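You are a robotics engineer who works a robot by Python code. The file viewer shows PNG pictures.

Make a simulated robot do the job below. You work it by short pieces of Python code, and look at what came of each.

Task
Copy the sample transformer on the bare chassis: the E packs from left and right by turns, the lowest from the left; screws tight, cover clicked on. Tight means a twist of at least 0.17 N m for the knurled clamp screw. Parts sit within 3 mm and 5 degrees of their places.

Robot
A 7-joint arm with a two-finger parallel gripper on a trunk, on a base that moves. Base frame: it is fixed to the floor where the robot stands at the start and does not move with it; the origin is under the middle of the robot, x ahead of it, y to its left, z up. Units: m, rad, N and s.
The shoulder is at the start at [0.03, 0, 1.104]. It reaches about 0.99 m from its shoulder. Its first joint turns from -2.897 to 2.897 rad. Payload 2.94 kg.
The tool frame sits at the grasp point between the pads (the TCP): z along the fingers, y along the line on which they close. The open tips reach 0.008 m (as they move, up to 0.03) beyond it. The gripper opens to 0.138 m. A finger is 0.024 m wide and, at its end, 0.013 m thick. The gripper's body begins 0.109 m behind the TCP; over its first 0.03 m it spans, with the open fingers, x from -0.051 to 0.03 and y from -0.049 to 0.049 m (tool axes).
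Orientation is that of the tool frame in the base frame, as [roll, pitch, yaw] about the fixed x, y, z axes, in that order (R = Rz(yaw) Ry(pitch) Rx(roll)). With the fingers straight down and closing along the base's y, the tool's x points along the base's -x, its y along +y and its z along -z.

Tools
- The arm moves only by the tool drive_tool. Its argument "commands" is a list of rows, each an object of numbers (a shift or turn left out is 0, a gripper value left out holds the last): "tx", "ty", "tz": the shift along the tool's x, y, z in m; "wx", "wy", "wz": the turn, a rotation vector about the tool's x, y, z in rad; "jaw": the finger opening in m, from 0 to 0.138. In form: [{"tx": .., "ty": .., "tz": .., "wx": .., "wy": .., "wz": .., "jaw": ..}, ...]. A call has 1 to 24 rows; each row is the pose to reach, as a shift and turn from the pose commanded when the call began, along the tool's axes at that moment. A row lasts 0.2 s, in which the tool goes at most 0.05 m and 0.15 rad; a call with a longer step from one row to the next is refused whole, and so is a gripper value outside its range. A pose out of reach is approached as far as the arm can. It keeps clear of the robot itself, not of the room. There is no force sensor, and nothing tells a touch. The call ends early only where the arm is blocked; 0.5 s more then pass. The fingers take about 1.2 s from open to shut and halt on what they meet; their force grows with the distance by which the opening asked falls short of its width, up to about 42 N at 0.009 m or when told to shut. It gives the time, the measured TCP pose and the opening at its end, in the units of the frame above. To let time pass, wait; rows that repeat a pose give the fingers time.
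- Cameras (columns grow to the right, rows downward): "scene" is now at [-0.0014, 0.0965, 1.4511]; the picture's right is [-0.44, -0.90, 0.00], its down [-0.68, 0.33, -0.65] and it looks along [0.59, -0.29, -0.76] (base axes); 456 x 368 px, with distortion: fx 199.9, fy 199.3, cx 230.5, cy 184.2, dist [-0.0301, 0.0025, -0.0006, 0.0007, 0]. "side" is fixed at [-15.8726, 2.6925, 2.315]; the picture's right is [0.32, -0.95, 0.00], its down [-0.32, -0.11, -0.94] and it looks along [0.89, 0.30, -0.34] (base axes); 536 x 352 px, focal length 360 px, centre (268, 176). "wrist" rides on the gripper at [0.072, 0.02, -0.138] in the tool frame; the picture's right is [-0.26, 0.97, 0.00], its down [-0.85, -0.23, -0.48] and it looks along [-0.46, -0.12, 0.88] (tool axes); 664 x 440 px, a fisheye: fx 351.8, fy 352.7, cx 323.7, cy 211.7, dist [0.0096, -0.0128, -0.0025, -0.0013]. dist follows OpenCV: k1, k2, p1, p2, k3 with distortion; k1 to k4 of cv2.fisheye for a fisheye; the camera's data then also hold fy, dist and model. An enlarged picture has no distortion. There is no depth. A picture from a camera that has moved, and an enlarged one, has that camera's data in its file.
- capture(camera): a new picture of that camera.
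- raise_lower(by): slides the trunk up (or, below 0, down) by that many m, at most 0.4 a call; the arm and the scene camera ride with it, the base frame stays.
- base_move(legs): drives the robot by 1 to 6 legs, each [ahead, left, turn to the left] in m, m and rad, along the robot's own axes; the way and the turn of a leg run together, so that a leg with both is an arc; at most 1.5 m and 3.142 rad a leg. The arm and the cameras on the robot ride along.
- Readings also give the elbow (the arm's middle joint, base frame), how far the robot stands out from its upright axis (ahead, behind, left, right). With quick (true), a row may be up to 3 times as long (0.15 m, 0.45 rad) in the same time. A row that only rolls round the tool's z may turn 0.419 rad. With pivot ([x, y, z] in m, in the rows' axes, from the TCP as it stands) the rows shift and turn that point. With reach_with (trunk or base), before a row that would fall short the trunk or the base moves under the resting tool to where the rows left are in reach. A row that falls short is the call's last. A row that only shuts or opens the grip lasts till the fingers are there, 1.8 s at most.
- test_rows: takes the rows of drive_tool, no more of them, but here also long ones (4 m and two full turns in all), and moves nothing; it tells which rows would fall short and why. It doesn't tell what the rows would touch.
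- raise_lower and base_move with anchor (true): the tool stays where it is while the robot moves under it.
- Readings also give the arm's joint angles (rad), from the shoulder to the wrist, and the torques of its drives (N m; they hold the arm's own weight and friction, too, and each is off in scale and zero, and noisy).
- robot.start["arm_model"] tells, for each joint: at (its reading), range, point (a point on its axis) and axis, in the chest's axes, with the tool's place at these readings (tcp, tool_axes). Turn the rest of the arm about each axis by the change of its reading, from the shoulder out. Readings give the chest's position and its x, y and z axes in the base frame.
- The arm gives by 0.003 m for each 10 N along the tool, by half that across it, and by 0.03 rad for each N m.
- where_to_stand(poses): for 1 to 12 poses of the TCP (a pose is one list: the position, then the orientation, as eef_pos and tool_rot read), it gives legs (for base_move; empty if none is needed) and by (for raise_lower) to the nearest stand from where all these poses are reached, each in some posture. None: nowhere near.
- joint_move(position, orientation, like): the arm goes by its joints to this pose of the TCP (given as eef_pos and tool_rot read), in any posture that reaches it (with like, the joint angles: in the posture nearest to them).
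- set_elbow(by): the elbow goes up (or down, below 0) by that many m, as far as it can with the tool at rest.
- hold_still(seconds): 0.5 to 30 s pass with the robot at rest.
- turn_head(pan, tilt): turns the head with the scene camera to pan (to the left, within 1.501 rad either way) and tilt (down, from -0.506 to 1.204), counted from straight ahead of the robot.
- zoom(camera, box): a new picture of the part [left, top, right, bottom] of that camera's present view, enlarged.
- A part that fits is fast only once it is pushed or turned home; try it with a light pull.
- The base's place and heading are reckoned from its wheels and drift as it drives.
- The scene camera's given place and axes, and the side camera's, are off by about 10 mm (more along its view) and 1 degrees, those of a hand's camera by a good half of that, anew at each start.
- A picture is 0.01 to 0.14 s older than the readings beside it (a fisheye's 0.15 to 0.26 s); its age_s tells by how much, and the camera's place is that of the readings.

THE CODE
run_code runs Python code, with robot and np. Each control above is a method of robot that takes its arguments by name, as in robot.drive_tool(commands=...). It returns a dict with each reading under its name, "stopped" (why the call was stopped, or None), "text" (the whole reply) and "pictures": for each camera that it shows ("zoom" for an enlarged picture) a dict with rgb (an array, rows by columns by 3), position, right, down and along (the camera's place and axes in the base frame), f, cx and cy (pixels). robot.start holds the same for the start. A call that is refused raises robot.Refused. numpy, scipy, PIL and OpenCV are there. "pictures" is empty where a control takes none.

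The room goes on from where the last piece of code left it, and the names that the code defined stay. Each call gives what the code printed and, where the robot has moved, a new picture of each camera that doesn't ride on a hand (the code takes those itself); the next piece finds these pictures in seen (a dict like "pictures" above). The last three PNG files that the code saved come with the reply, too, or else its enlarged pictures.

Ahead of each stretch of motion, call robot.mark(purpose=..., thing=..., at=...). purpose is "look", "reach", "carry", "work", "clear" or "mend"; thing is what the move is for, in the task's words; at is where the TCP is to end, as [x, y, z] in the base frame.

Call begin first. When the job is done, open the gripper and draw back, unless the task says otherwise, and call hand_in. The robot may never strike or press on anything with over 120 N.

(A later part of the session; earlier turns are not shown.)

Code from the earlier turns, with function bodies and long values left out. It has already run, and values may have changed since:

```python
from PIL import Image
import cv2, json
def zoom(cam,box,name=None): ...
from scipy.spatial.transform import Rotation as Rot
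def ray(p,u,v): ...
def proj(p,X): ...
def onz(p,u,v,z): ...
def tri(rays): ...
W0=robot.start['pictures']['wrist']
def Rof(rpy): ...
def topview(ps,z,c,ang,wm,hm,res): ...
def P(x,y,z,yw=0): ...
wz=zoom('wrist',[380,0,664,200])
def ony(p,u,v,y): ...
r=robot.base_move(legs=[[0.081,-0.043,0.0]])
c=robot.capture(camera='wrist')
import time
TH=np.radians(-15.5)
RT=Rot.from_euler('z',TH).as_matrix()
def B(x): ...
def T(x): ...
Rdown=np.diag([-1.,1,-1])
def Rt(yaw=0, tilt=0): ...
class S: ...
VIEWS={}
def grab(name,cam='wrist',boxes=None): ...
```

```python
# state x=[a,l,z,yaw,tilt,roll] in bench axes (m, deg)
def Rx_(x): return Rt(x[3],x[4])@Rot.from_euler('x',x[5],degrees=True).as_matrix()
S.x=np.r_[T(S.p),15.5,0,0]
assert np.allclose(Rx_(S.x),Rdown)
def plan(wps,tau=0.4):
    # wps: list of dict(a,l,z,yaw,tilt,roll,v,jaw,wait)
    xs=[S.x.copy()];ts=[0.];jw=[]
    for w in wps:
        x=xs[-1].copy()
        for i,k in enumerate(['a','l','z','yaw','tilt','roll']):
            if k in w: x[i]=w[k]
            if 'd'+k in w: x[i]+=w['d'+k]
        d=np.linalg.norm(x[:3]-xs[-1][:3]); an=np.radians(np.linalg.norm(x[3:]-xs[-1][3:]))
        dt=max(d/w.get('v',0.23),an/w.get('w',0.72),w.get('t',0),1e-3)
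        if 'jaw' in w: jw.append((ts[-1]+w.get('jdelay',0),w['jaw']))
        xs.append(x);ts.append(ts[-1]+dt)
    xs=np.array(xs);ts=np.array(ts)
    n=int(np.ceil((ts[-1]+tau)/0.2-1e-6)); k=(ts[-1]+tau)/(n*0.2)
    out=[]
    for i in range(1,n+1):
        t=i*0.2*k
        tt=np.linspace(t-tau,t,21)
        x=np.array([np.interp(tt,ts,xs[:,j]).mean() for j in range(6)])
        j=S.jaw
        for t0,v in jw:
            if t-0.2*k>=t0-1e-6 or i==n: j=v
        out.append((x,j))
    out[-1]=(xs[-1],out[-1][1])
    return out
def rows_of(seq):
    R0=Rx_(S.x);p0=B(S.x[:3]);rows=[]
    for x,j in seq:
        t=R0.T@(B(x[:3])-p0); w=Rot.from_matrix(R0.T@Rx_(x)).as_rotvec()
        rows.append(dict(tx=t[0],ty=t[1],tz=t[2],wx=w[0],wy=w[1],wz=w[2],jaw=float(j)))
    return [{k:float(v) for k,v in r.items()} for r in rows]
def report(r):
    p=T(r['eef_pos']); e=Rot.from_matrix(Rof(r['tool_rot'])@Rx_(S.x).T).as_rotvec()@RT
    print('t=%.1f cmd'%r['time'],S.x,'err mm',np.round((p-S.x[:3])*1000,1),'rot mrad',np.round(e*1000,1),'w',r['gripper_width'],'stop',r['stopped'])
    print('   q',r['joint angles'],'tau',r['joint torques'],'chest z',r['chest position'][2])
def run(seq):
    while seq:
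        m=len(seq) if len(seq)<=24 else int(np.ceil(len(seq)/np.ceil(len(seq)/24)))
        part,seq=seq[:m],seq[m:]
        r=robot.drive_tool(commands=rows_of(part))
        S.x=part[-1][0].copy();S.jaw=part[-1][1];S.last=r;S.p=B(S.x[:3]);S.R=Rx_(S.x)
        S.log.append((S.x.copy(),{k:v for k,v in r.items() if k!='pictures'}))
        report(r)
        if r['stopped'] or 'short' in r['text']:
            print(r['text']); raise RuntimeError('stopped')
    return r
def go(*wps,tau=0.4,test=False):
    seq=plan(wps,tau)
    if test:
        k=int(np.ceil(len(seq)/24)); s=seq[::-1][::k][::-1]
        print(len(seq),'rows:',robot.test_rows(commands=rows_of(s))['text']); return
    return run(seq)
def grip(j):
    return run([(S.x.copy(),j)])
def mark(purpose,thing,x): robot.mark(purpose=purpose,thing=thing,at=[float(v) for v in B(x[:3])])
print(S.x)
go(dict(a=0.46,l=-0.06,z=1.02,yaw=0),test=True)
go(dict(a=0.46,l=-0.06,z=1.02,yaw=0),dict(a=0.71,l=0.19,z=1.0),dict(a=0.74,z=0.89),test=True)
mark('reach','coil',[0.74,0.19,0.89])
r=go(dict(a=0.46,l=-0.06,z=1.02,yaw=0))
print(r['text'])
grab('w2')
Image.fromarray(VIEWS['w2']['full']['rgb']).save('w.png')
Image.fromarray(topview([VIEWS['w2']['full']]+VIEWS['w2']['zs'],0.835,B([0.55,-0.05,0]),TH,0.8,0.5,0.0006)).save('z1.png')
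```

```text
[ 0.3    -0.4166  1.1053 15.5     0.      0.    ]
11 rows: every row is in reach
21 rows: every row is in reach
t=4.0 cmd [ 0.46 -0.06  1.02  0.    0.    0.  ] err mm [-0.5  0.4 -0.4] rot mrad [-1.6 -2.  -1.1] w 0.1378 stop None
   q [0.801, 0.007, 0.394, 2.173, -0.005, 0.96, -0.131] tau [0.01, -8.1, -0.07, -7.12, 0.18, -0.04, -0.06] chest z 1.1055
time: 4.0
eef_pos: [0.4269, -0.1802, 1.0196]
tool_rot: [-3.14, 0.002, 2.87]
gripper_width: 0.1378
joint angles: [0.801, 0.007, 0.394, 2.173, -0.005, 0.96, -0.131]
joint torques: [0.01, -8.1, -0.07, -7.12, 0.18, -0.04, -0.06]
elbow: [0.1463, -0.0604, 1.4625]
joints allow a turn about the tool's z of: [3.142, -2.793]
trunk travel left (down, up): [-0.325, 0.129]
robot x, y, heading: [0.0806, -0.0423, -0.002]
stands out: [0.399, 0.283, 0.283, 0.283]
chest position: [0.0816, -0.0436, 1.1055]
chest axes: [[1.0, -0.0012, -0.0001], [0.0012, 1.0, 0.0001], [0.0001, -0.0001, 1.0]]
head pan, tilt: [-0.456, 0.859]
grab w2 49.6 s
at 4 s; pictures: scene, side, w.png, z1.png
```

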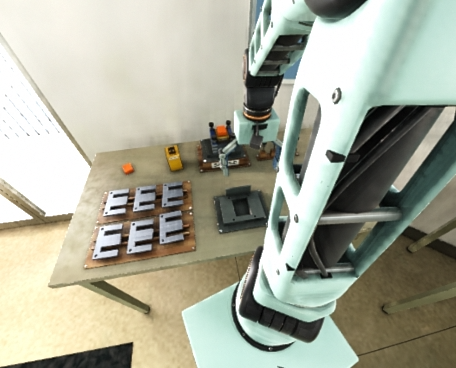

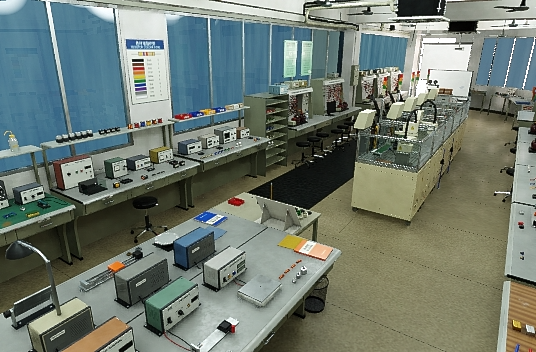

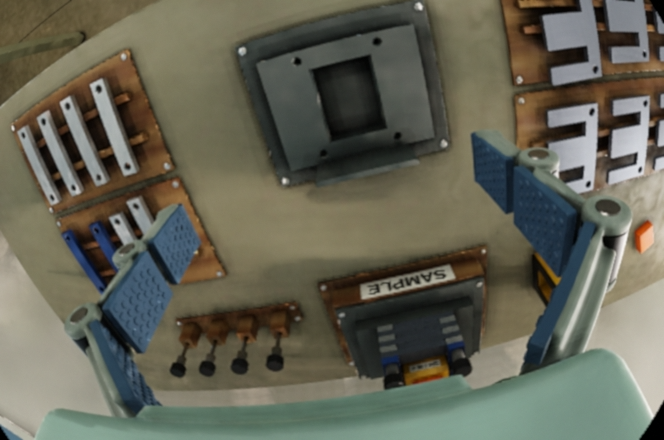

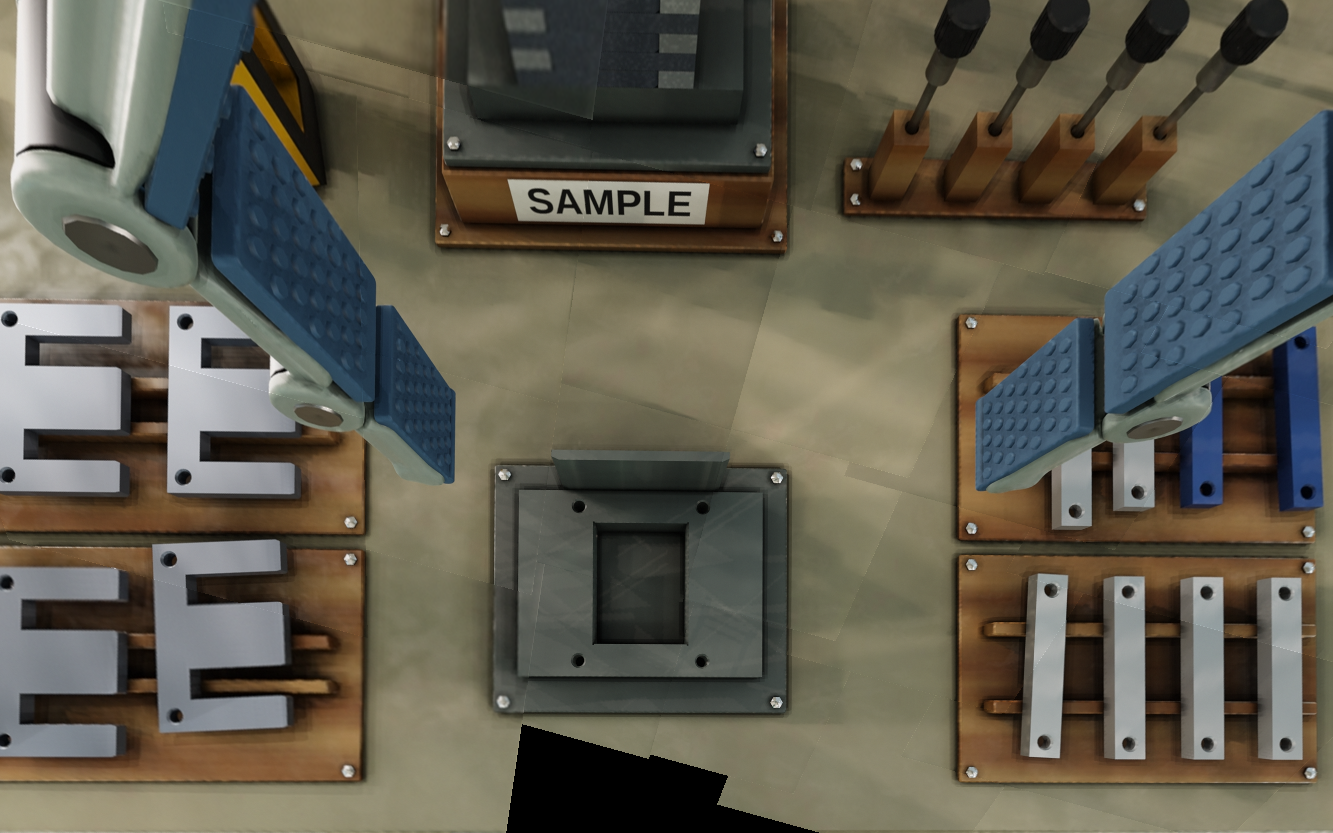

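```python
from scipy.optimize import least_squares
from scipy import ndimage as ndi
def tvpt(c,z,wm,hm,res,u,v):
    W=int(wm/res);H=int(hm/res)
    return np.array([c[0]-(v-H/2)*res,c[1]-(u-W/2)*res,z])
def best(V,X):
    bb=None
    for p in V['zs']:
        if (X-p['position'])@p['along']<=0: continue
        u,v=proj(p,X)[0];h,w=p['rgb'].shape[:2]
        m=min(u,v,w-u,h-v)/p['f']
        if m>0 and (bb is None or m>bb[0]): bb=(m,p)
    return bb[1] if bb else V['full']
def patch(V,Xt,size=0.02,res=0.0001):
    p=best(V,B(Xt))
    return topview([p],Xt[2],B(Xt),TH,size,size,res)
def circfit(im,rr,res):
    g=cv2.GaussianBlur(im.astype(np.float32).max(2),(0,0),1.5)
    n=g.shape[0]; th=np.linspace(0,2*np.pi,72,endpoint=False)
    def score(cx,cy,r):
        o=ndi.map_coordinates(g,[cy+(r+2.5)*np.sin(th),cx+(r+2.5)*np.cos(th)],order=1)
        i=ndi.map_coordinates(g,[cy+(r-2.5)*np.sin(th),cx+(r-2.5)*np.cos(th)],order=1)
        return np.sqrt(np.abs(o-i)+1).mean()
    d=cv2.GaussianBlur(g,(0,0),rr/res*0.5); m=int(n*0.2)
    y0,x0=np.unravel_index(np.argmin(d[m:-m,m:-m]),d[m:-m,m:-m].shape);x0+=m;y0+=m
    R=int(rr/res*0.5)
    b=max((score(x,y,r),x,y,r) for x in range(x0-R,x0+R+1,2) for y in range(y0-R,y0+R+1,2) for r in np.arange(0.85,1.2,0.06)*rr/res)
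    from scipy.optimize import minimize
    s=minimize(lambda q:-score(*q),b[1:],method='Nelder-Mead',options=dict(initial_simplex=np.array(b[1:])+np.vstack([np.zeros(3),np.eye(3)]))).x
    return s
def blobfit(im,res):
    g=cv2.GaussianBlur(im[...,2].astype(np.float32),(0,0),3)
    n=g.shape[0]; bg=np.median(g); d=cv2.GaussianBlur(g,(0,0),0.002/res)
    m=int(n*0.2); y0,x0=np.unravel_index(np.argmax(d[m:-m,m:-m]),d[m:-m,m:-m].shape);x0+=m;y0+=m
    yy,xx=np.mgrid[:n,:n]; near=(xx-x0)**2+(yy-y0)**2<(0.0052/res)**2
    mk=(g>bg+0.3*(np.percentile(g[near],90)-bg))&near
    pts=np.column_stack(np.nonzero(mk))[:,::-1].astype(np.int32); hull=cv2.convexHull(pts); M=cv2.moments(hull)
    return np.array([M['m10']/M['m00'],M['m01']/M['m00'],np.sqrt(M['m00']/np.pi)])
OBS={}
def camdir(V,Xt):
    p=V['full'];d=B(Xt)-p['position'];c=np.array([d@p['right'],d@p['down'],d@p['along']]);return c/np.linalg.norm(c)
def measure(vn,items,save=None,size=0.02,res=0.0001):
    V=VIEWS[vn];ims=[]
    for name,Xt in items.items():
        im=patch(V,Xt,size,res);n=im.shape[0]
        s=blobfit(im,res) if name[0]=='b' else circfit(im,0.003 if name[0]=='c' else 0.0042,res)
        Y=np.array([Xt[0]-(s[1]-n/2)*res,Xt[1]-(s[0]-n/2)*res,Xt[2]])
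        OBS[(vn,name)]=camdir(V,Y)
        im=im.copy();cv2.circle(im,(int(s[0]*16),int(s[1]*16)),int(s[2]*16),(255,0,0),1,cv2.LINE_AA,4)
        cv2.putText(im,name+' %.1f'%(s[2]*res*2000),(2,14),0,0.5,(0,255,0),1);ims.append(cv2.resize(im,(160,160),interpolation=cv2.INTER_AREA))
    while len(ims)%8: ims.append(np.zeros_like(ims[0]))
    if save: Image.fromarray(np.vstack([np.hstack(ims[i:i+8]) for i in range(0,len(ims),8)])).save(save)
a1=dict(bIfFL=(615,344),bIfFR=(960,348),bIfNL=(613,550),bIfNR=(960,553),bInFL=(613,586),bInFR=(959,589),bInNL=(611,794),bInNR=(960,796),bSrFR=(789,190),bSrNR=(789,226),bChFR=(413,498),bChNL=(134,720),cNL=(188,670),
 I1n=(656,752),I1f=(664,601),I2n=(742,755),I2f=(743,603),I3n=(822,755),I3f=(823,604),I4n=(902,756),I4f=(903,605),I5n=(690,524),I5f=(691,373),I6n=(754,505),I6f=(755,355),K1n=(823,501),K1f=(824,352),K2n=(926,504),K2f=(921,355))
measure('w1',{k:tvpt((0.55,-0.25),0.84,0.7,0.5,0.0006,*v) for k,v in a1.items()},'z1.png')
a2=dict(bIfFL=(971,322),bIfNL=(971,528),bIfNR=(1308,531),bInFL=(971,565),bInFR=(1309,567),bInNL=(971,772),bInNR=(1310,772),bSrFL=(856,164),bSrNL=(855,200),bSrNR=(1139,205),bChFR=(777,477),bChFL=(504,474),bChNL=(503,702),bChNR=(776,702),
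 bSaNL=(444,230),bSaNR=(778,236),bSbNL=(454,144),bSbNR=(761,150),bEfNR=(350,522),bEnFR=(350,559),bEnNR=(348,771),cNL=(578,660),cNR=(701,660),cFL=(579,506),cFR=(702,507),
 I1n=(1044,742),I1f=(1051,590),I2n=(1128,744),I2f=(1128,591),I3n=(1206,744),I3f=(1206,592),I4n=(1286,744),I4f=(1287,593),I5n=(1075,511),I6n=(1138,492),K1n=(1207,490),K2n=(1307,492),K2f=(1302,342),
 E1n=(176,716),E1f=(169,559),E4n=(183,477),E4f=(185,321),E2n=(5,740),E2f=(7,582),E5n=(8,475),E5f=(9,318))
measure('w2',{k:tvpt((0.55,-0.05),0.835,0.8,0.5,0.0006,*v) for k,v in a2.items()},'z2.png')
a3=dict(bIfFL=(852,321),bIfNL=(850,455),bInFL=(850,479),bSrFL=(779,219),bSrNL=(779,243),bChFR=(728,423),bChFL=(555,423),bChNL=(556,566),bChNR=(727,566),bSaNL=(517,267),bSaNR=(729,268),bSbNL=(538,209),bSbNR=(721,209),
 bEfNR=(459,456),bEfFR=(460,322),bEfFL=(134,322),bEfNL=(133,456),bEnFL=(134,479),bEnFR=(459,479),bEnNR=(458,610),bEnNL=(134,610),cNL=(607,531),cNR=(682,531),cFL=(607,436),cFR=(683,436),I5n=(918,435),I5f=(918,339),I6f=(959,327),K1f=(1003,324),
 E1n=(363,566),E1f=(358,471),E2n=(261,581),E2f=(261,485),E3n=(156,581),E3f=(156,485),E4n=(366,421),E4f=(367,325),E5n=(261,421),E5f=(261,325),E6n=(156,421),E6f=(156,325))
measure('s1',{k:tvpt((0.6,0.05),0.84,1.1,0.7,0.001,*v) for k,v in a3.items()},'z3.png',res=0.00015,size=0.021)
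```

```text
at 4 s; pictures: z1.png, z2.png, z3.png
```

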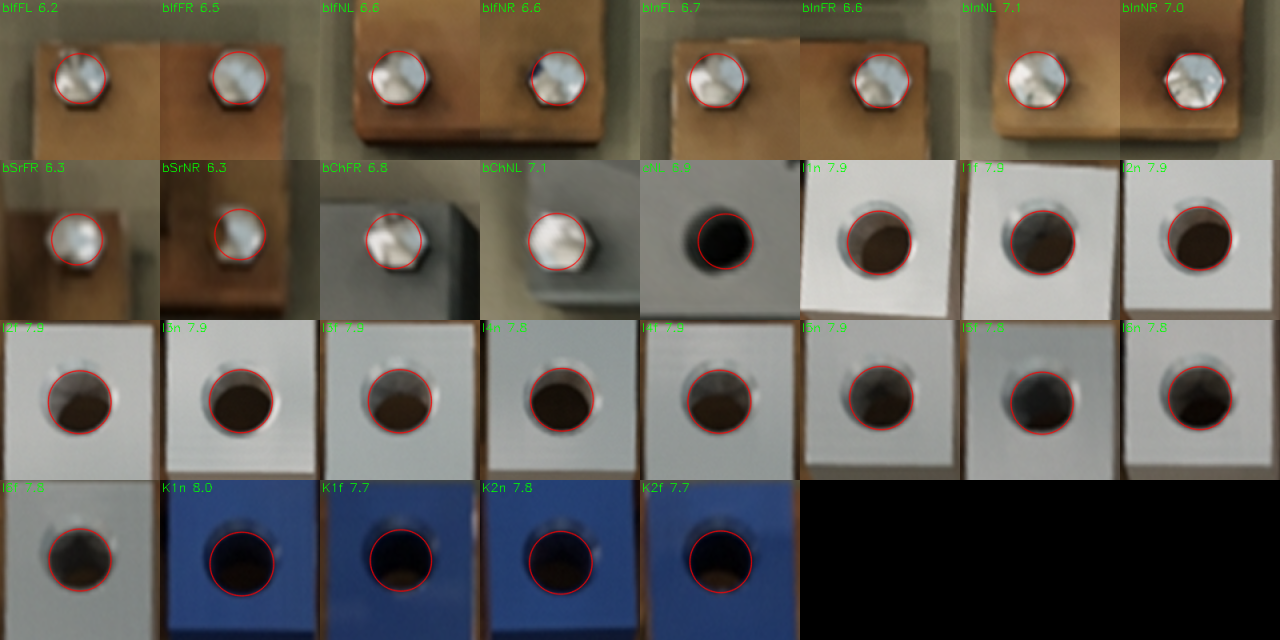

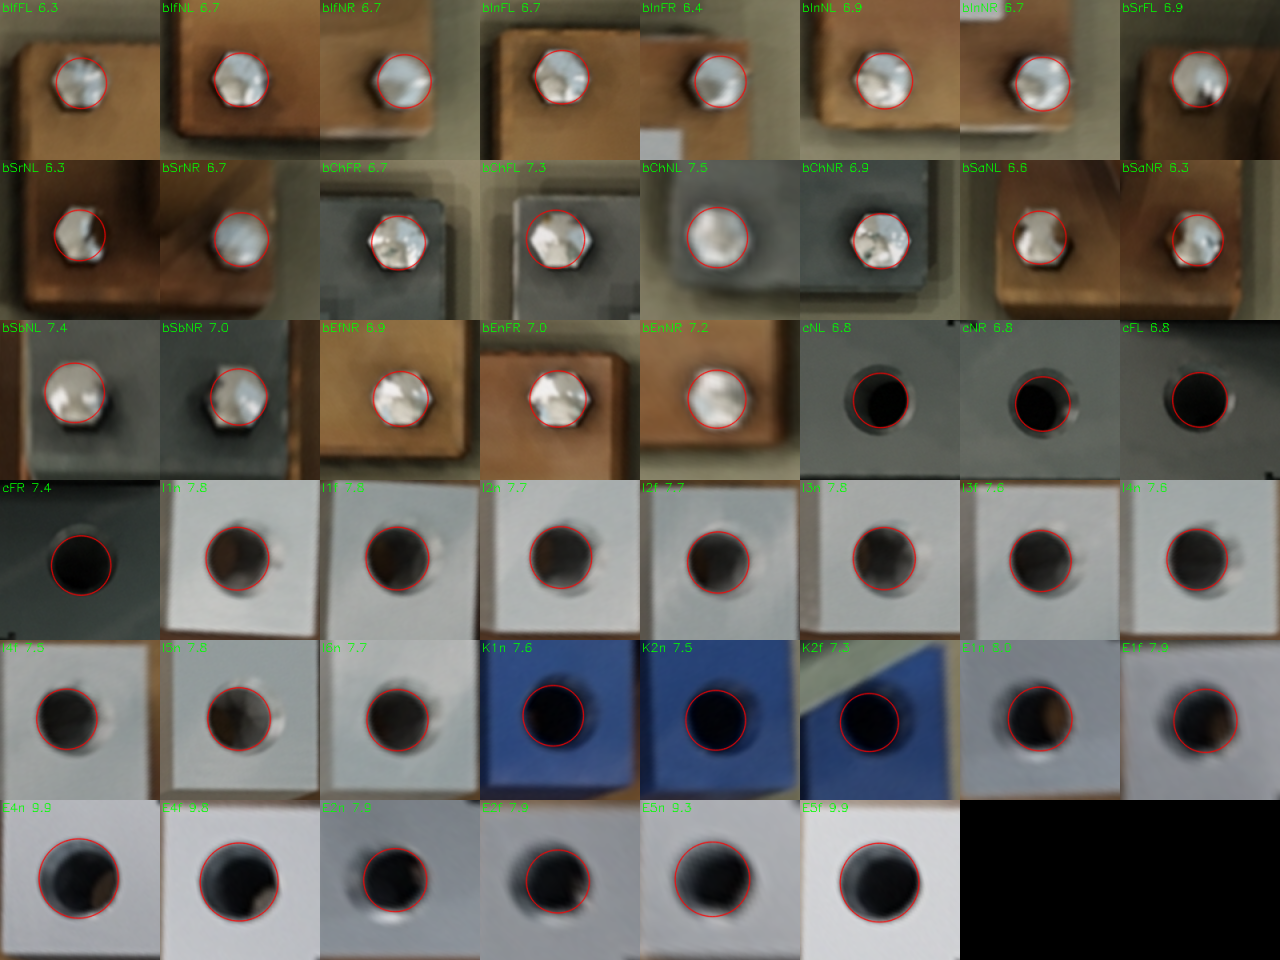

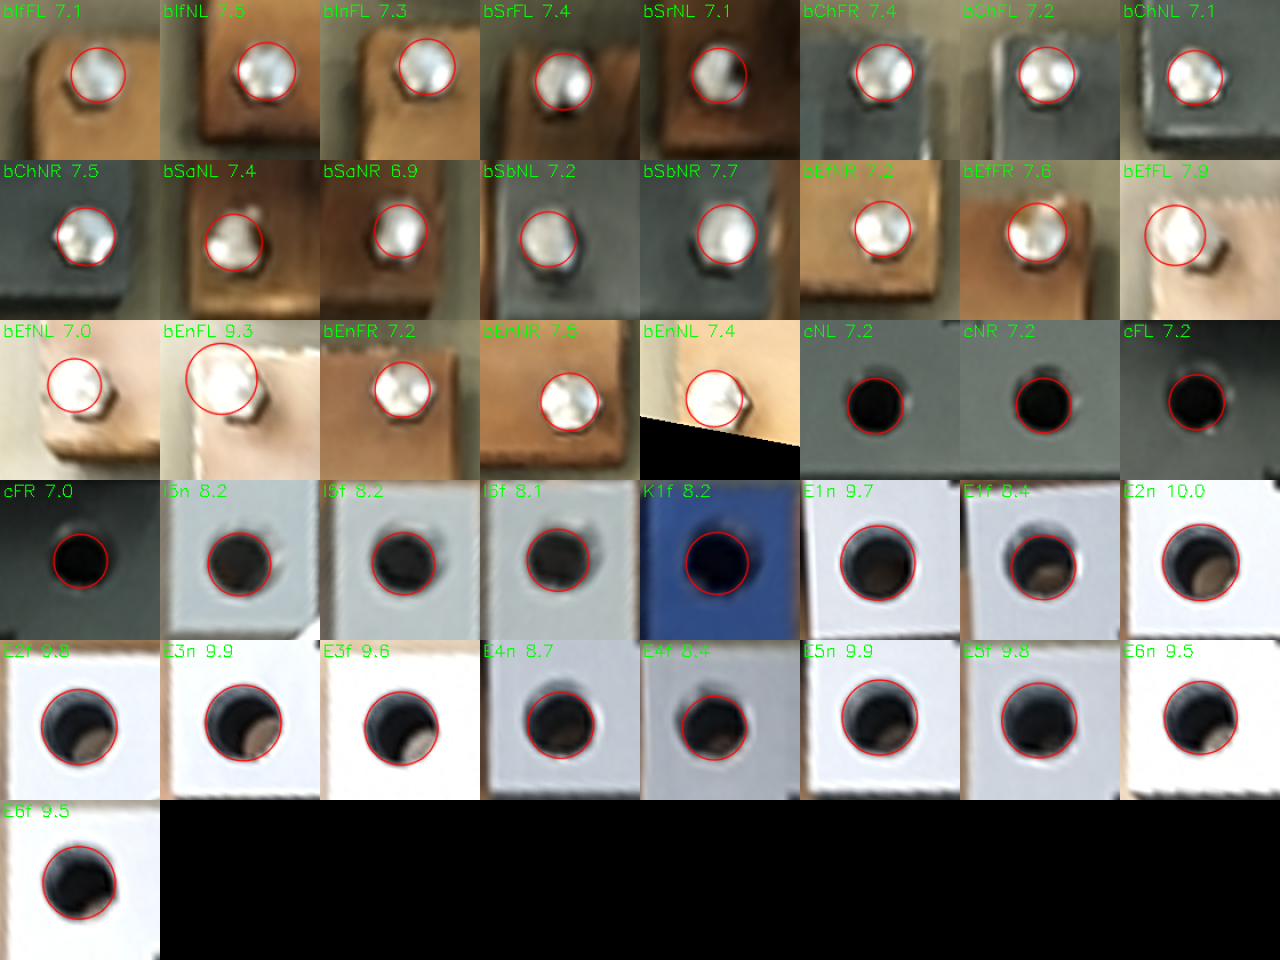

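```python
DZ={}
for k in ['E4n','E4f','E5n','E5f']: DZ[('w2',k)]=0.001
for k in ['E1n','E2n','E2f','E3n','E3f','E5n','E5f','E6n','E6f']: DZ[('s1',k)]=0.001
for k in [('s1','bEnFL'),('s1','bEfFL'),('s1','bEnNL'),('s1','bEfNL')]: OBS.pop(k,None)
def Cof(p): return np.column_stack([p['right'],p['down'],p['along']])
for vn in ('w1','w2'):
    V=VIEWS[vn];p=V['full'];print(V['R'].T@(p['position']-V['p']),Rot.from_matrix(V['R'].T@Cof(p)).as_rotvec())
tc0=np.mean([VIEWS[v]['R'].T@(VIEWS[v]['full']['position']-VIEWS[v]['p']) for v in ('w1','w2')],0)
Rc0=Rot.from_matrix([VIEWS[v]['R'].T@Cof(VIEWS[v]['full']) for v in ('w1','w2')]).mean().as_matrix()
def pixdir(p,u,v):
    o,d=ray(p,u,v); return Cof(p).T@d
# finger corners, looked at in planes of the tool
def toolplane(V,origin,ex,ey,w,h,res,cam=None):
    # rectify onto a plane given in tool axes; cam=(Rc,tc) camera in tool
    Rc,tc=cam if cam else (Rc0,tc0)
    W=int(w/res);H=int(h/res);uu,vv=np.meshgrid(np.arange(W),np.arange(H))
    X=np.array(origin)+((uu.ravel()-W/2)*res)[:,None]*np.array(ex)+((vv.ravel()-H/2)*res)[:,None]*np.array(ey)
    return sample(V,(X-tc)@Rc,H,W)
def sample(V,c,H,W):
    out=np.zeros((H,W,3),np.uint8);bestm=np.full((H,W),-1.)
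    for i,p in enumerate([V['full']]+V['zs']):
        q=dict(p);q.update(position=np.zeros(3),right=np.array([1.,0,0]),down=np.array([0,1.,0]),along=np.array([0,0,1.]))
        uv=proj(q,c).astype(np.float32).reshape(H,W,2);h,w=p['rgb'].shape[:2]
        m=np.minimum(np.minimum(uv[...,0],w-1-uv[...,0]),np.minimum(uv[...,1],h-1-uv[...,1]))
        m=np.where((m>0)&(c[:,2].reshape(H,W)>0),m+1 if i else 0.5,-1)
        k=m>bestm
        if k.any():
            im=cv2.remap(p['rgb'],uv[...,0],uv[...,1],cv2.INTER_CUBIC);out[k]=im[k];bestm[k]=m[k]
    return out
V=VIEWS['w2']
A=toolplane(V,[0,-0.069,-0.01],[1,0,0],[0,0,1],0.05,0.06,0.0001);Bm=toolplane(V,[0,0.069,-0.01],[1,0,0],[0,0,1],0.05,0.06,0.0001)
Image.fromarray(np.hstack([A,Bm])).save('z1.png')
```

```text
[ 0.0743  0.0182 -0.1384] [-0.3464 -0.4545  1.7922]
[ 0.0722  0.0176 -0.1404] [-0.3471 -0.4531  1.7959]
at 4 s; pictures: z1.png
```

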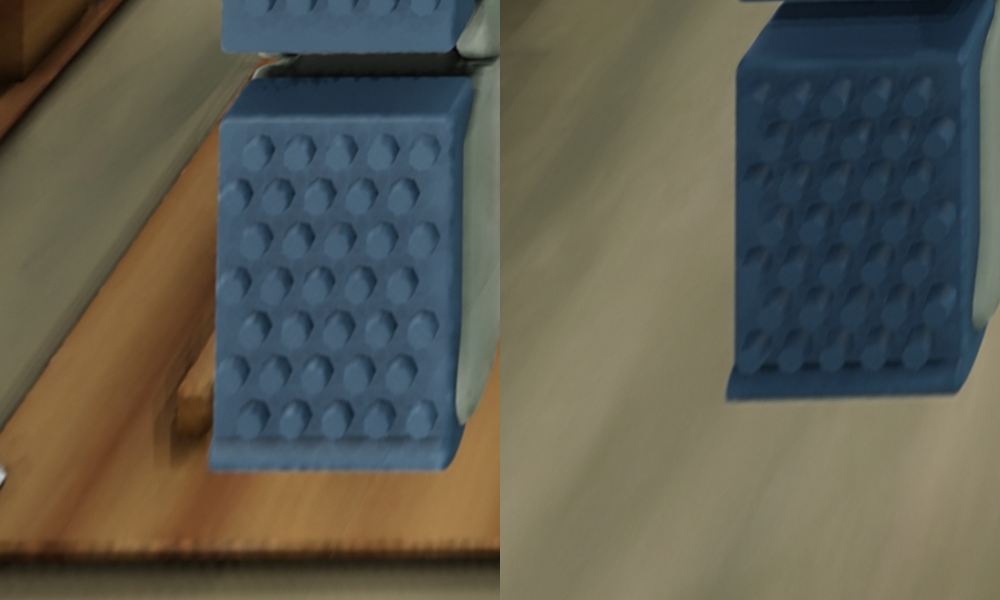

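```python
FO=[]  # finger obs: (sx,sy,dir)
for sx,sy,u,v in [(-1,-1,212,469),(1,-1,448,469),(-1,1,228,400),(1,1,456,393)]:
    X=np.array([(u-250)*1e-4,sy*0.069,-0.01+(v-300)*1e-4]);c=(X-tc0)@Rc0;FO.append((sx,sy,c/np.linalg.norm(c)))
def rv(w): return Rot.from_rotvec(w).as_matrix()
CAL={}
def ba(verbose=True,useF=True,sp=0.0005,sr=0.0015):
    vns=sorted({k[0] for k in OBS}); names=sorted({k[1] for k in OBS if sum(1 for q in OBS if q[1]==k[1])>1})
    P0={}
    for n in names:
        P0[n]=tri([(VIEWS[v]['full']['position'],Cof(VIEWS[v]['full'])@OBS[(v,n)]) for v in vns if (v,n) in OBS])[0]
    x0=np.r_[np.zeros(6),0.0118,0.069,0.008,np.zeros(6*len(vns)),np.concatenate([P0[n] for n in names])]
    keys=[k for k in OBS if k[1] in names]
    vi=np.array([vns.index(k[0]) for k in keys]);ni=np.array([names.index(k[1]) for k in keys]);D=np.array([OBS[k] for k in keys]);dz=np.array([DZ.get(k,0) for k in keys])
    sg=np.array([0.00025 if k[1][0]=='b' else 0.00015 for k in keys])*np.array([1.5 if k[0][0]=='s' else 1 for k in keys])
    def cams(x):
        Rc=Rc0@rv(x[:3]);tc=tc0+x[3:6];out=[]
        for i,v in enumerate(vns):
            V=VIEWS[v];d=x[9+6*i:15+6*i]
            if V['cam']=='wrist':
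                R=rv(d[:3])@V['R'];p=V['p']+d[3:];out.append((R@Rc,p+R@tc))
            else: out.append((rv(d[:3])@Cof(V['full']),V['full']['position']+d[3:]))
        return Rc,tc,out
    def res(x):
        Rc,tc,cs=cams(x);P=x[9+6*len(vns):].reshape(-1,3)
        Rs=np.array([c[0] for c in cs])[vi];os=np.array([c[1] for c in cs])[vi]
        X=P[ni]+dz[:,None]*[0,0,1];d=np.einsum('nij,nj->ni',Rs,D)
        r=[(np.cross(X-os,d)/sg[:,None]).ravel(),x[:3]/0.012,x[3:6]/0.008,[(x[6]-0.0118)/0.0005,(x[7]-0.069)/0.0004,(x[8]-0.008)/0.0006]]
        for i,v in enumerate(vns):
            d=x[9+6*i:15+6*i]
            r+= [d[:3]/sr,d[3:]/sp] if VIEWS[v]['cam']=='wrist' else [d[:3]/0.02,d[3:]/0.015]
        if useF:
            for sx,sy,c in FO: r.append(np.cross(np.array([sx*x[6],sy*x[7],x[8]])-tc,Rc@c)/0.0002)
        return np.concatenate(r)
    s=least_squares(res,x0,x_scale=0.001,loss='soft_l1',f_scale=2.);x=s.x
    Rc,tc,cs=cams(x);P=x[9+6*len(vns):].reshape(-1,3)
    CAL.update(Rc=Rc,tc=tc,cams=dict(zip(vns,cs)),P={n:T(P[i]) for i,n in enumerate(names)},d={v:x[9+6*i:15+6*i] for i,v in enumerate(vns)})
    if verbose:
        sd=np.sqrt(np.diag(np.linalg.inv(s.jac.T@s.jac)))
        print('rot',x[:3],'+-',sd[:3],'tc',tc,'+-',sd[3:6],'fing',x[6:9])
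        for v in vns: print(v,CAL['d'][v]*1000)
        e=np.linalg.norm(s.fun[:3*len(keys)].reshape(-1,3),axis=1)*sg*1000
        print('rms mm',np.sqrt((e**2).mean()),[(keys[i],round(e[i],2)) for i in np.argsort(-e)[:6]])
        if useF: print('finger res',s.fun[-3*len(FO):]*0.2)
ba(useF=False); ba()
for n,p in CAL['P'].items(): print(n,p)
```

```text
rot [-0.0117 -0.0045 -0.0121] +- [0.0073 0.0034 0.005 ] tc [ 0.07    0.0198 -0.142 ] +- [0.0067 0.0064 0.0073] fing [0.0118 0.069  0.008 ]
s1 [ 8.2289  3.5831  6.3726 -5.3708  3.3248 -9.6449]
w1 [ 0.7896 -0.2819  1.2109 -0.0319  0.0251 -0.0434]
w2 [-0.9053  0.4298 -1.0804  0.0377 -0.0288  0.0536]
rms mm 0.09788453444120793 [(('s1', 'bChFL'), np.float64(0.44)), (('s1', 'bSbNL'), np.float64(0.32)), (('s1', 'bIfFL'), np.float64(0.32)), (('s1', 'bSbNR'), np.float64(0.25)), (('s1', 'bChFR'), np.float64(0.24)), (('w2', 'bChFL'), np.float64(0.19))]
rot [-0.0125 -0.0051 -0.0127] +- [0.0047 0.0024 0.0013] tc [ 0.0665  0.018  -0.1347] +- [0.0007 0.0005 0.0011] fing [0.0116 0.0691 0.0079]
s1 [  7.1879   3.3168   6.5196  -1.8139   0.434  -17.9493]
w1 [ 0.7301 -0.2074  1.1749 -0.0198  0.0021 -0.0499]
w2 [-0.8753  0.3679 -1.1507  0.0219 -0.0026  0.0671]
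rms mm 0.09716965735417034 [(('s1', 'bChFL'), np.float64(0.44)), (('s1', 'bSbNL'), np.float64(0.32)), (('s1', 'bIfFL'), np.float64(0.32)), (('s1', 'bSbNR'), np.float64(0.24)), (('s1', 'bChFR'), np.float64(0.24)), (('w2', 'bChFL'), np.float64(0.19))]
finger res [-0.0239 -0.0307 -0.0318  0.0342  0.0492  0.0432 -0.011   0.0543 -0.0255  0.0021 -0.0723  0.0267]
E1f [0.4716 0.248  0.8211]
E1n [0.3765 0.2426 0.8214]
E2f [0.4563 0.3449 0.8216]
E2n [0.3611 0.3441 0.8219]
E4f [0.6167 0.2408 0.8211]
E4n [0.5218 0.2406 0.8209]
E5f [0.6161 0.3456 0.8215]
E5n [0.5211 0.3451 0.8216]
I1f [ 0.4597 -0.2939  0.8208]
I1n [ 0.3648 -0.2896  0.8209]
I2f [ 0.4591 -0.3428  0.8208]
I2n [ 0.3641 -0.3432  0.8208]
I3f [ 0.4593 -0.3928  0.8206]
I3n [ 0.3644 -0.3932  0.8206]
I4f [ 0.4595 -0.443   0.8204]
I4n [ 0.3646 -0.4434  0.8205]
I5f [ 0.6043 -0.3089  0.8205]
I5n [ 0.5093 -0.3093  0.8206]
I6f [ 0.6168 -0.3487  0.8205]
I6n [ 0.5217 -0.349   0.8207]
K1f [ 0.6196 -0.3922  0.8203]
K1n [ 0.5242 -0.3925  0.8206]
K2f [ 0.6182 -0.4533  0.8204]
K2n [ 0.5234 -0.4571  0.8204]
bChFL [0.5325 0.0507 0.8067]
bChFR [ 0.5331 -0.1256  0.8059]
bChNL [0.3867 0.0498 0.8057]
bChNR [ 0.3877 -0.1265  0.8051]
bEfNR [0.5014 0.1493 0.8036]
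bEnFR [0.4774 0.1491 0.804 ]
bEnNR [0.3414 0.1483 0.8044]
bIfFL [ 0.6389 -0.2542  0.803 ]
bIfNL [ 0.503  -0.2546  0.8032]
bIfNR [ 0.5042 -0.481   0.8028]
bInFL [ 0.479  -0.2547  0.8034]
bInFR [ 0.4802 -0.4811  0.8027]
bInNL [ 0.3431 -0.2553  0.8038]
bInNR [ 0.3441 -0.4816  0.8029]
bSaNL [0.6931 0.092  0.8029]
bSaNR [ 0.6917 -0.1253  0.805 ]
bSbNL [0.7078 0.0717 0.8444]
bSbNR [ 0.7093 -0.1059  0.8434]
bSrFL [ 0.7456 -0.1784  0.7999]
bSrNL [ 0.7237 -0.1785  0.7981]
bSrNR [ 0.7204 -0.3672  0.8023]
cFL [0.5078 0.0003 0.8207]
cFR [ 0.5072 -0.0757  0.8219]
cNL [ 0.4128 -0.0002  0.8209]
cNR [ 0.4131 -0.0762  0.8207]
at 4 s; pictures: none, as the robot has not moved
```

```python
def cam_of(vn):
    V=VIEWS[vn]
    if 'fix' in V: R,o=V['fix']
    elif vn in CAL['cams']: R,o=CAL['cams'][vn]
    elif V['cam']=='wrist': R,o=V['R']@CAL['Rc'],V['p']+V['R']@CAL['tc']
    else:
        d=CAL['d']['s1'];R,o=rv(d[:3])@Cof(V['full']),V['full']['position']+d[3:]
    return RT.T@R,T(o)      # in bench axes
def plane(vn,origin,ex,ey,w,h,res,grid=None):
    R,o=cam_of(vn);W=int(round(w/res));H=int(round(h/res));uu,vv=np.meshgrid(np.arange(W),np.arange(H))
    ex=np.array(ex,float);ey=np.array(ey,float);origin=np.array(origin,float)
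    X=origin+((uu.ravel()-W/2)*res)[:,None]*ex+((vv.ravel()-H/2)*res)[:,None]*ey
    im=sample(VIEWS[vn],(X-o)@R,H,W)
    if grid:
        for e,n,hor in ((ex,W,True),(ey,H,False)):
            c=origin@np.abs(e) if np.abs(e).max()>0.9999 else 0;sgn=e.sum() if np.abs(e).max()>0.9999 else 1
            for g in np.arange(np.ceil((c-n*res/2)/grid),np.floor((c+n*res/2)/grid)+1)*grid:
                q=int(round(n/2+sgn*(g-c)/res))
                if hor: cv2.line(im,(q,0),(q,8),(255,255,0),1);cv2.putText(im,'%d'%round(g*1000),(q-12,20),0,0.38,(255,255,0),1)
                else: cv2.line(im,(0,q),(8,q),(255,255,0),1);cv2.putText(im,'%d'%round(g*1000),(10,q+4),0,0.38,(255,255,0),1)
    return im
def top(vn,a,l,z,w,h,res,grid=0.01): return plane(vn,[a,l,z],[0,-1,0],[-1,0,0],w,h,res,grid)
def front(vn,a,l,z,w,h,res,grid=0.01): return plane(vn,[a,l,z],[0,-1,0],[0,0,-1],w,h,res,grid)
def sv(im,n): Image.fromarray(im).save(n)
def gam(im,g=0.6): return (255*(im/255.)**g).astype(np.uint8)
sv(gam(top('w2',0.465,-0.038,0.822,0.2,0.18,0.0002)),'z1.png')
sv(gam(np.hstack([front('w2',0.725,-0.017,0.9,0.14,0.16,0.0002),front('s1',0.725,-0.017,0.9,0.14,0.16,0.0002)])),'z2.png')
sv(np.hstack([top('s1',0.78,0.23,0.798,0.14,0.2,0.00025),top('s1',0.78,0.23,0.883,0.14,0.2,0.00025)]),'z3.png')
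```

```text
at 4 s; pictures: z1.png, z2.png, z3.png
```

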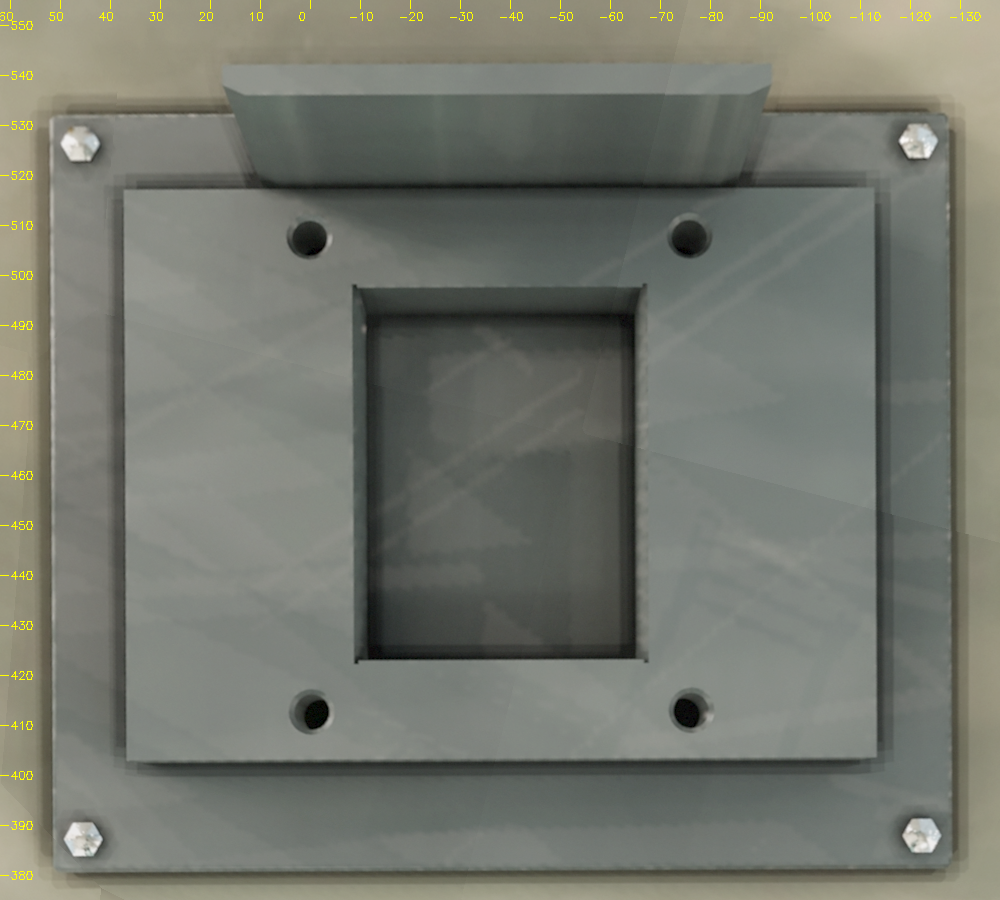

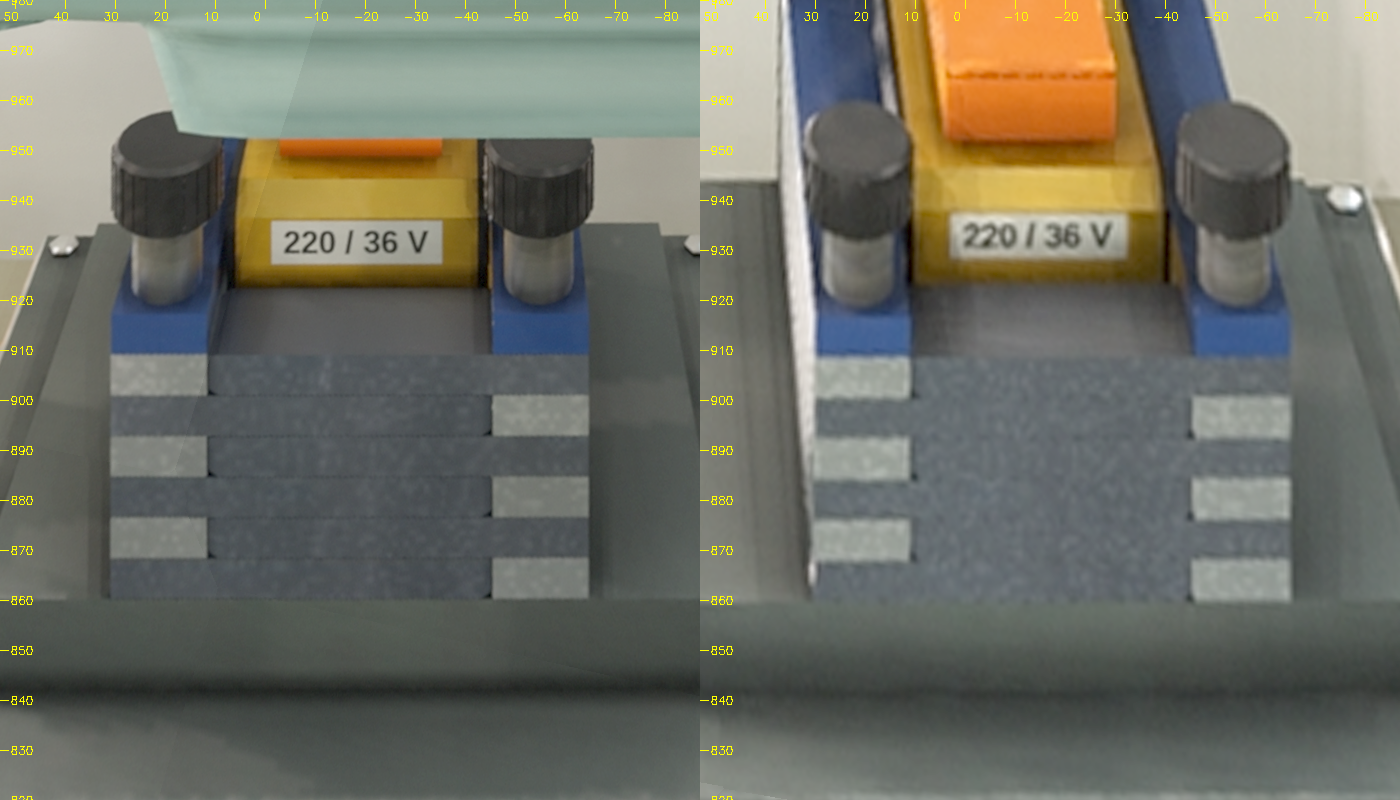

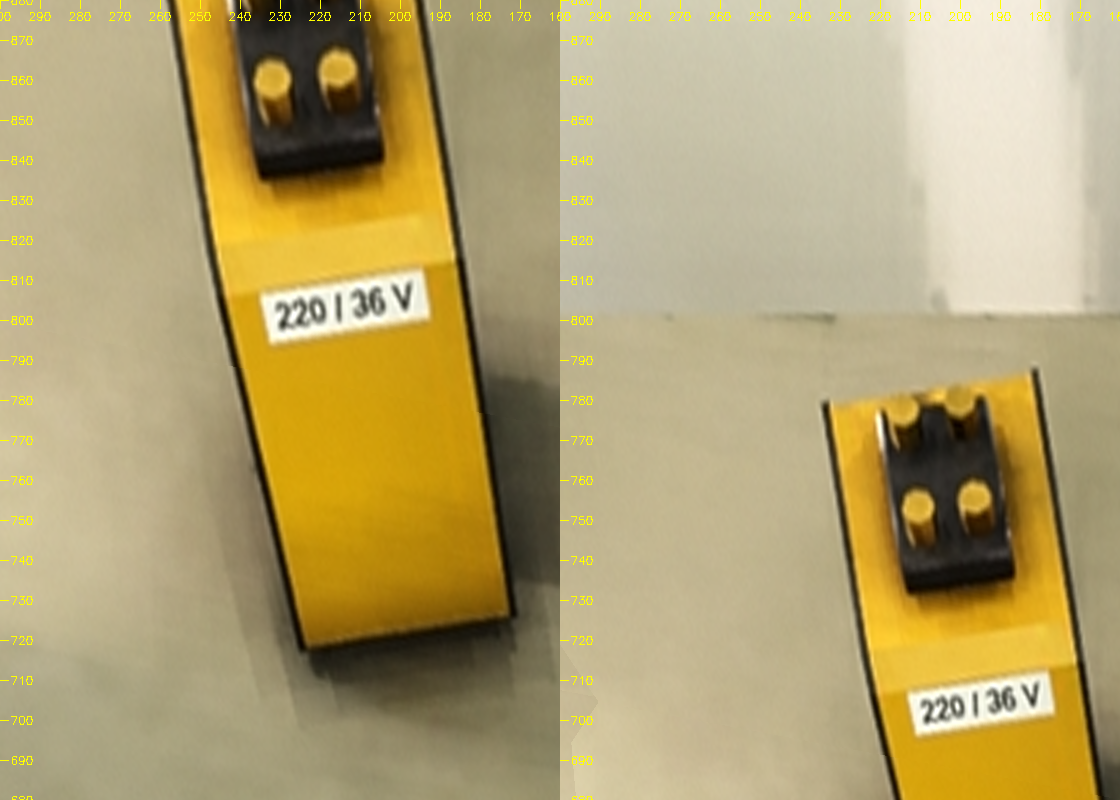

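```python
def sight(name,pts,half=55):
    # wrist view with zooms round given bench points
    V=dict(cam='wrist',p=np.array(S.last['eef_pos']),R=Rof(S.last['tool_rot']))
    Rc=V['R']@CAL['Rc'];o=V['p']+V['R']@CAL['tc'];q=dict(W0);q.update(position=o,right=Rc[:,0],down=Rc[:,1],along=Rc[:,2])
    boxes=[]
    for X in pts:
        u,v=proj(q,B(X[:3]))[0];h=X[3] if len(X)>3 else half
        if not(-20<u<684 and -20<v<460): continue
        u=min(max(u,h),664-h);v=min(max(v,h),440-h);boxes.append([int(u-h),int(v-h),int(u+h),int(v+h)])
    return grab(name,'wrist',boxes)
def tp(x,y,z): return S.x[:3]+RT.T@Rx_(S.x)@np.array([x,y,z])
r=go(dict(a=0.66,l=0.175,z=1.0,yaw=6,jaw=0.085),dict(a=0.755,l=0.203,z=0.955,yaw=8.5))
grab('w3')
sv(VIEWS['w3']['full']['rgb'],'w.png')
sv(top('w3',0.76,0.21,0.878,0.16,0.16,0.0002),'z1.png')
cam=(CAL['Rc'],CAL['tc']);h=r['gripper_width']/2
sv(np.hstack([toolplane(VIEWS['w3'],[0,s*h,0],[1,0,0],[0,0,1],0.05,0.08,0.0001,cam) for s in(-1,1)]),'z2.png')
```

```text
t=6.8 cmd [0.755 0.203 0.955 8.5   0.    0.   ] err mm [ 1.1  0.2 -1. ] rot mrad [-2.2  3.7 -5.4] w 0.0849 stop None
   q [0.124, 1.047, 0.492, 0.78, -0.428, 1.395, 0.346] tau [-0.03, -21.56, 2.39, -8.1, 0.08, -0.03, 0.04] chest z 1.1058
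grab w3 49.0 s
at 7 s; pictures: scene, side, w.png, z1.png, z2.png
```

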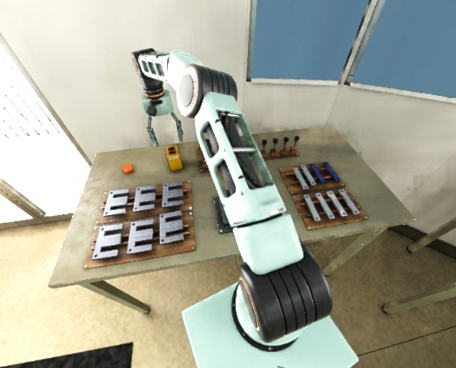

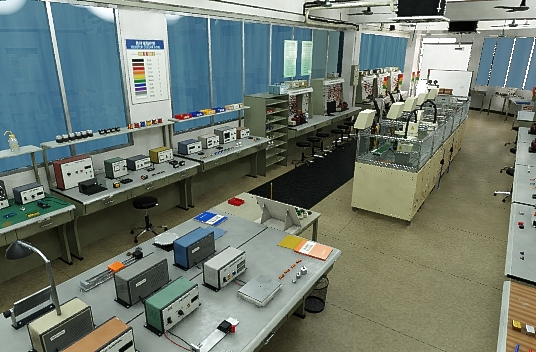

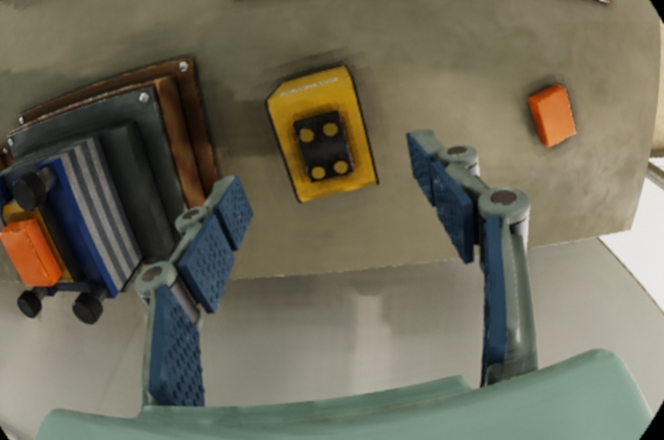

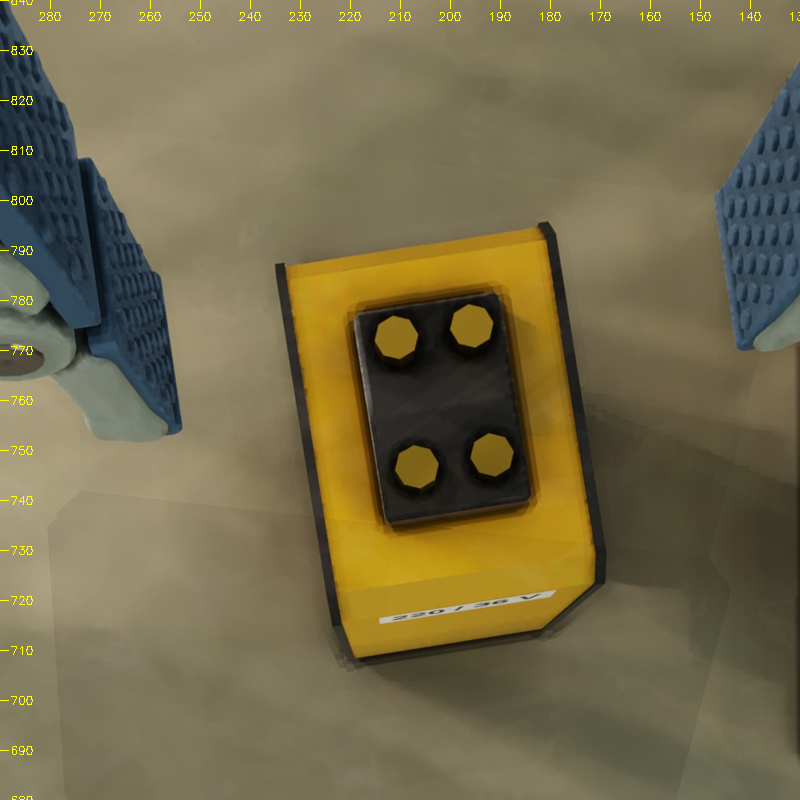

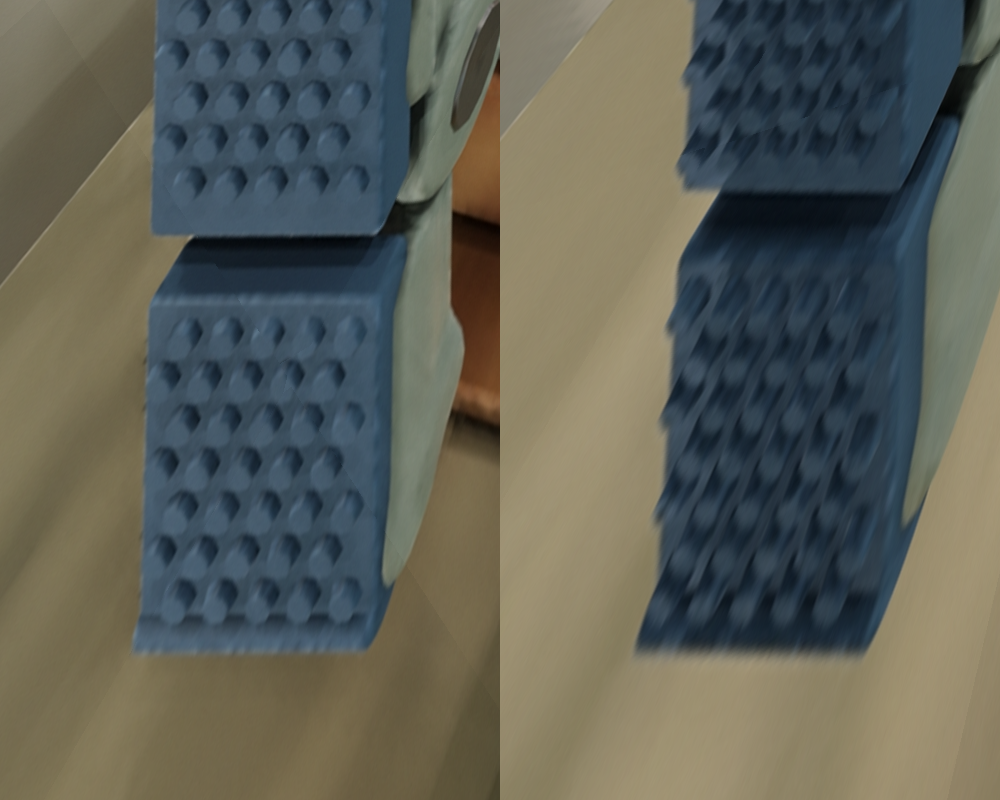

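```python
def rayT(vn,X):
    R,o=cam_of(vn);d=np.array(X)-o;return o,d/np.linalg.norm(d)
def tpx(a,l,z,w,h,res,u,v): return np.array([a-(v-round(h/res)/2)*res,l-(u-round(w/res)/2)*res,z])
A=lambda u,v: rayT('w3',tpx(0.76,0.21,0.878,0.16,0.16,0.0002,u,v))
C=lambda u,v: rayT('s1',tpx(0.78,0.23,0.883,0.14,0.2,0.00025,u-560,v))
for n,a,c in [('pinNL',(417,466),(918,503)),('pinNR',(492,454),(974,494)),('pinFL',(396,337),(903,410)),('BL',(276,264),(821,402)),('BR',(551,222),(1038,368))]:
    print(n,tri([A(*a),C(*c)]))
print('bottom',[tri([A(*a),rayT('s1',tpx(0.78,0.23,0.798,0.14,0.2,0.00025,*c))]) for a,c in [((351,662),(300,651)),((546,633),(517,618))]])
sv(np.hstack([top('w3',0.75,0.40,0.812,0.08,0.1,0.00015),top('s1',0.75,0.40,0.812,0.08,0.1,0.00015)]),'z1.png')
sv(gam(plane('w3',[0.78,0.0305,0.9],[-1,0,0],[0,0,-1],0.2,0.16,0.0002,0.01)),'z2.png')
```

```text
pinNL (array([0.7426, 0.2075, 0.8924]), [np.float64(0.0006112174861699505), np.float64(0.0006112174861699312)])
pinNR (array([0.7447, 0.1937, 0.8926]), [np.float64(0.0007087770436452606), np.float64(0.0007087770436452413)])
pinFL (array([0.7671, 0.2115, 0.8912]), [np.float64(0.0006675372529272752), np.float64(0.0006675372529273921)])
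BL (array([0.7875, 0.2357, 0.877 ]), [np.float64(0.000826719762088431), np.float64(0.0008267197620884886)])
BR (array([0.795 , 0.1807, 0.8783]), [np.float64(0.0009207439241828994), np.float64(0.0009207439241830668)])
bottom [(array([0.7145, 0.2235, 0.8008]), [np.float64(0.0008337667634707647), np.float64(0.0008337667634707941)]), (array([0.7224, 0.1699, 0.8011]), [np.float64(0.00042800645350058846), np.float64(0.0004280064535004775)])]
at 7 s; pictures: z1.png, z2.png
```

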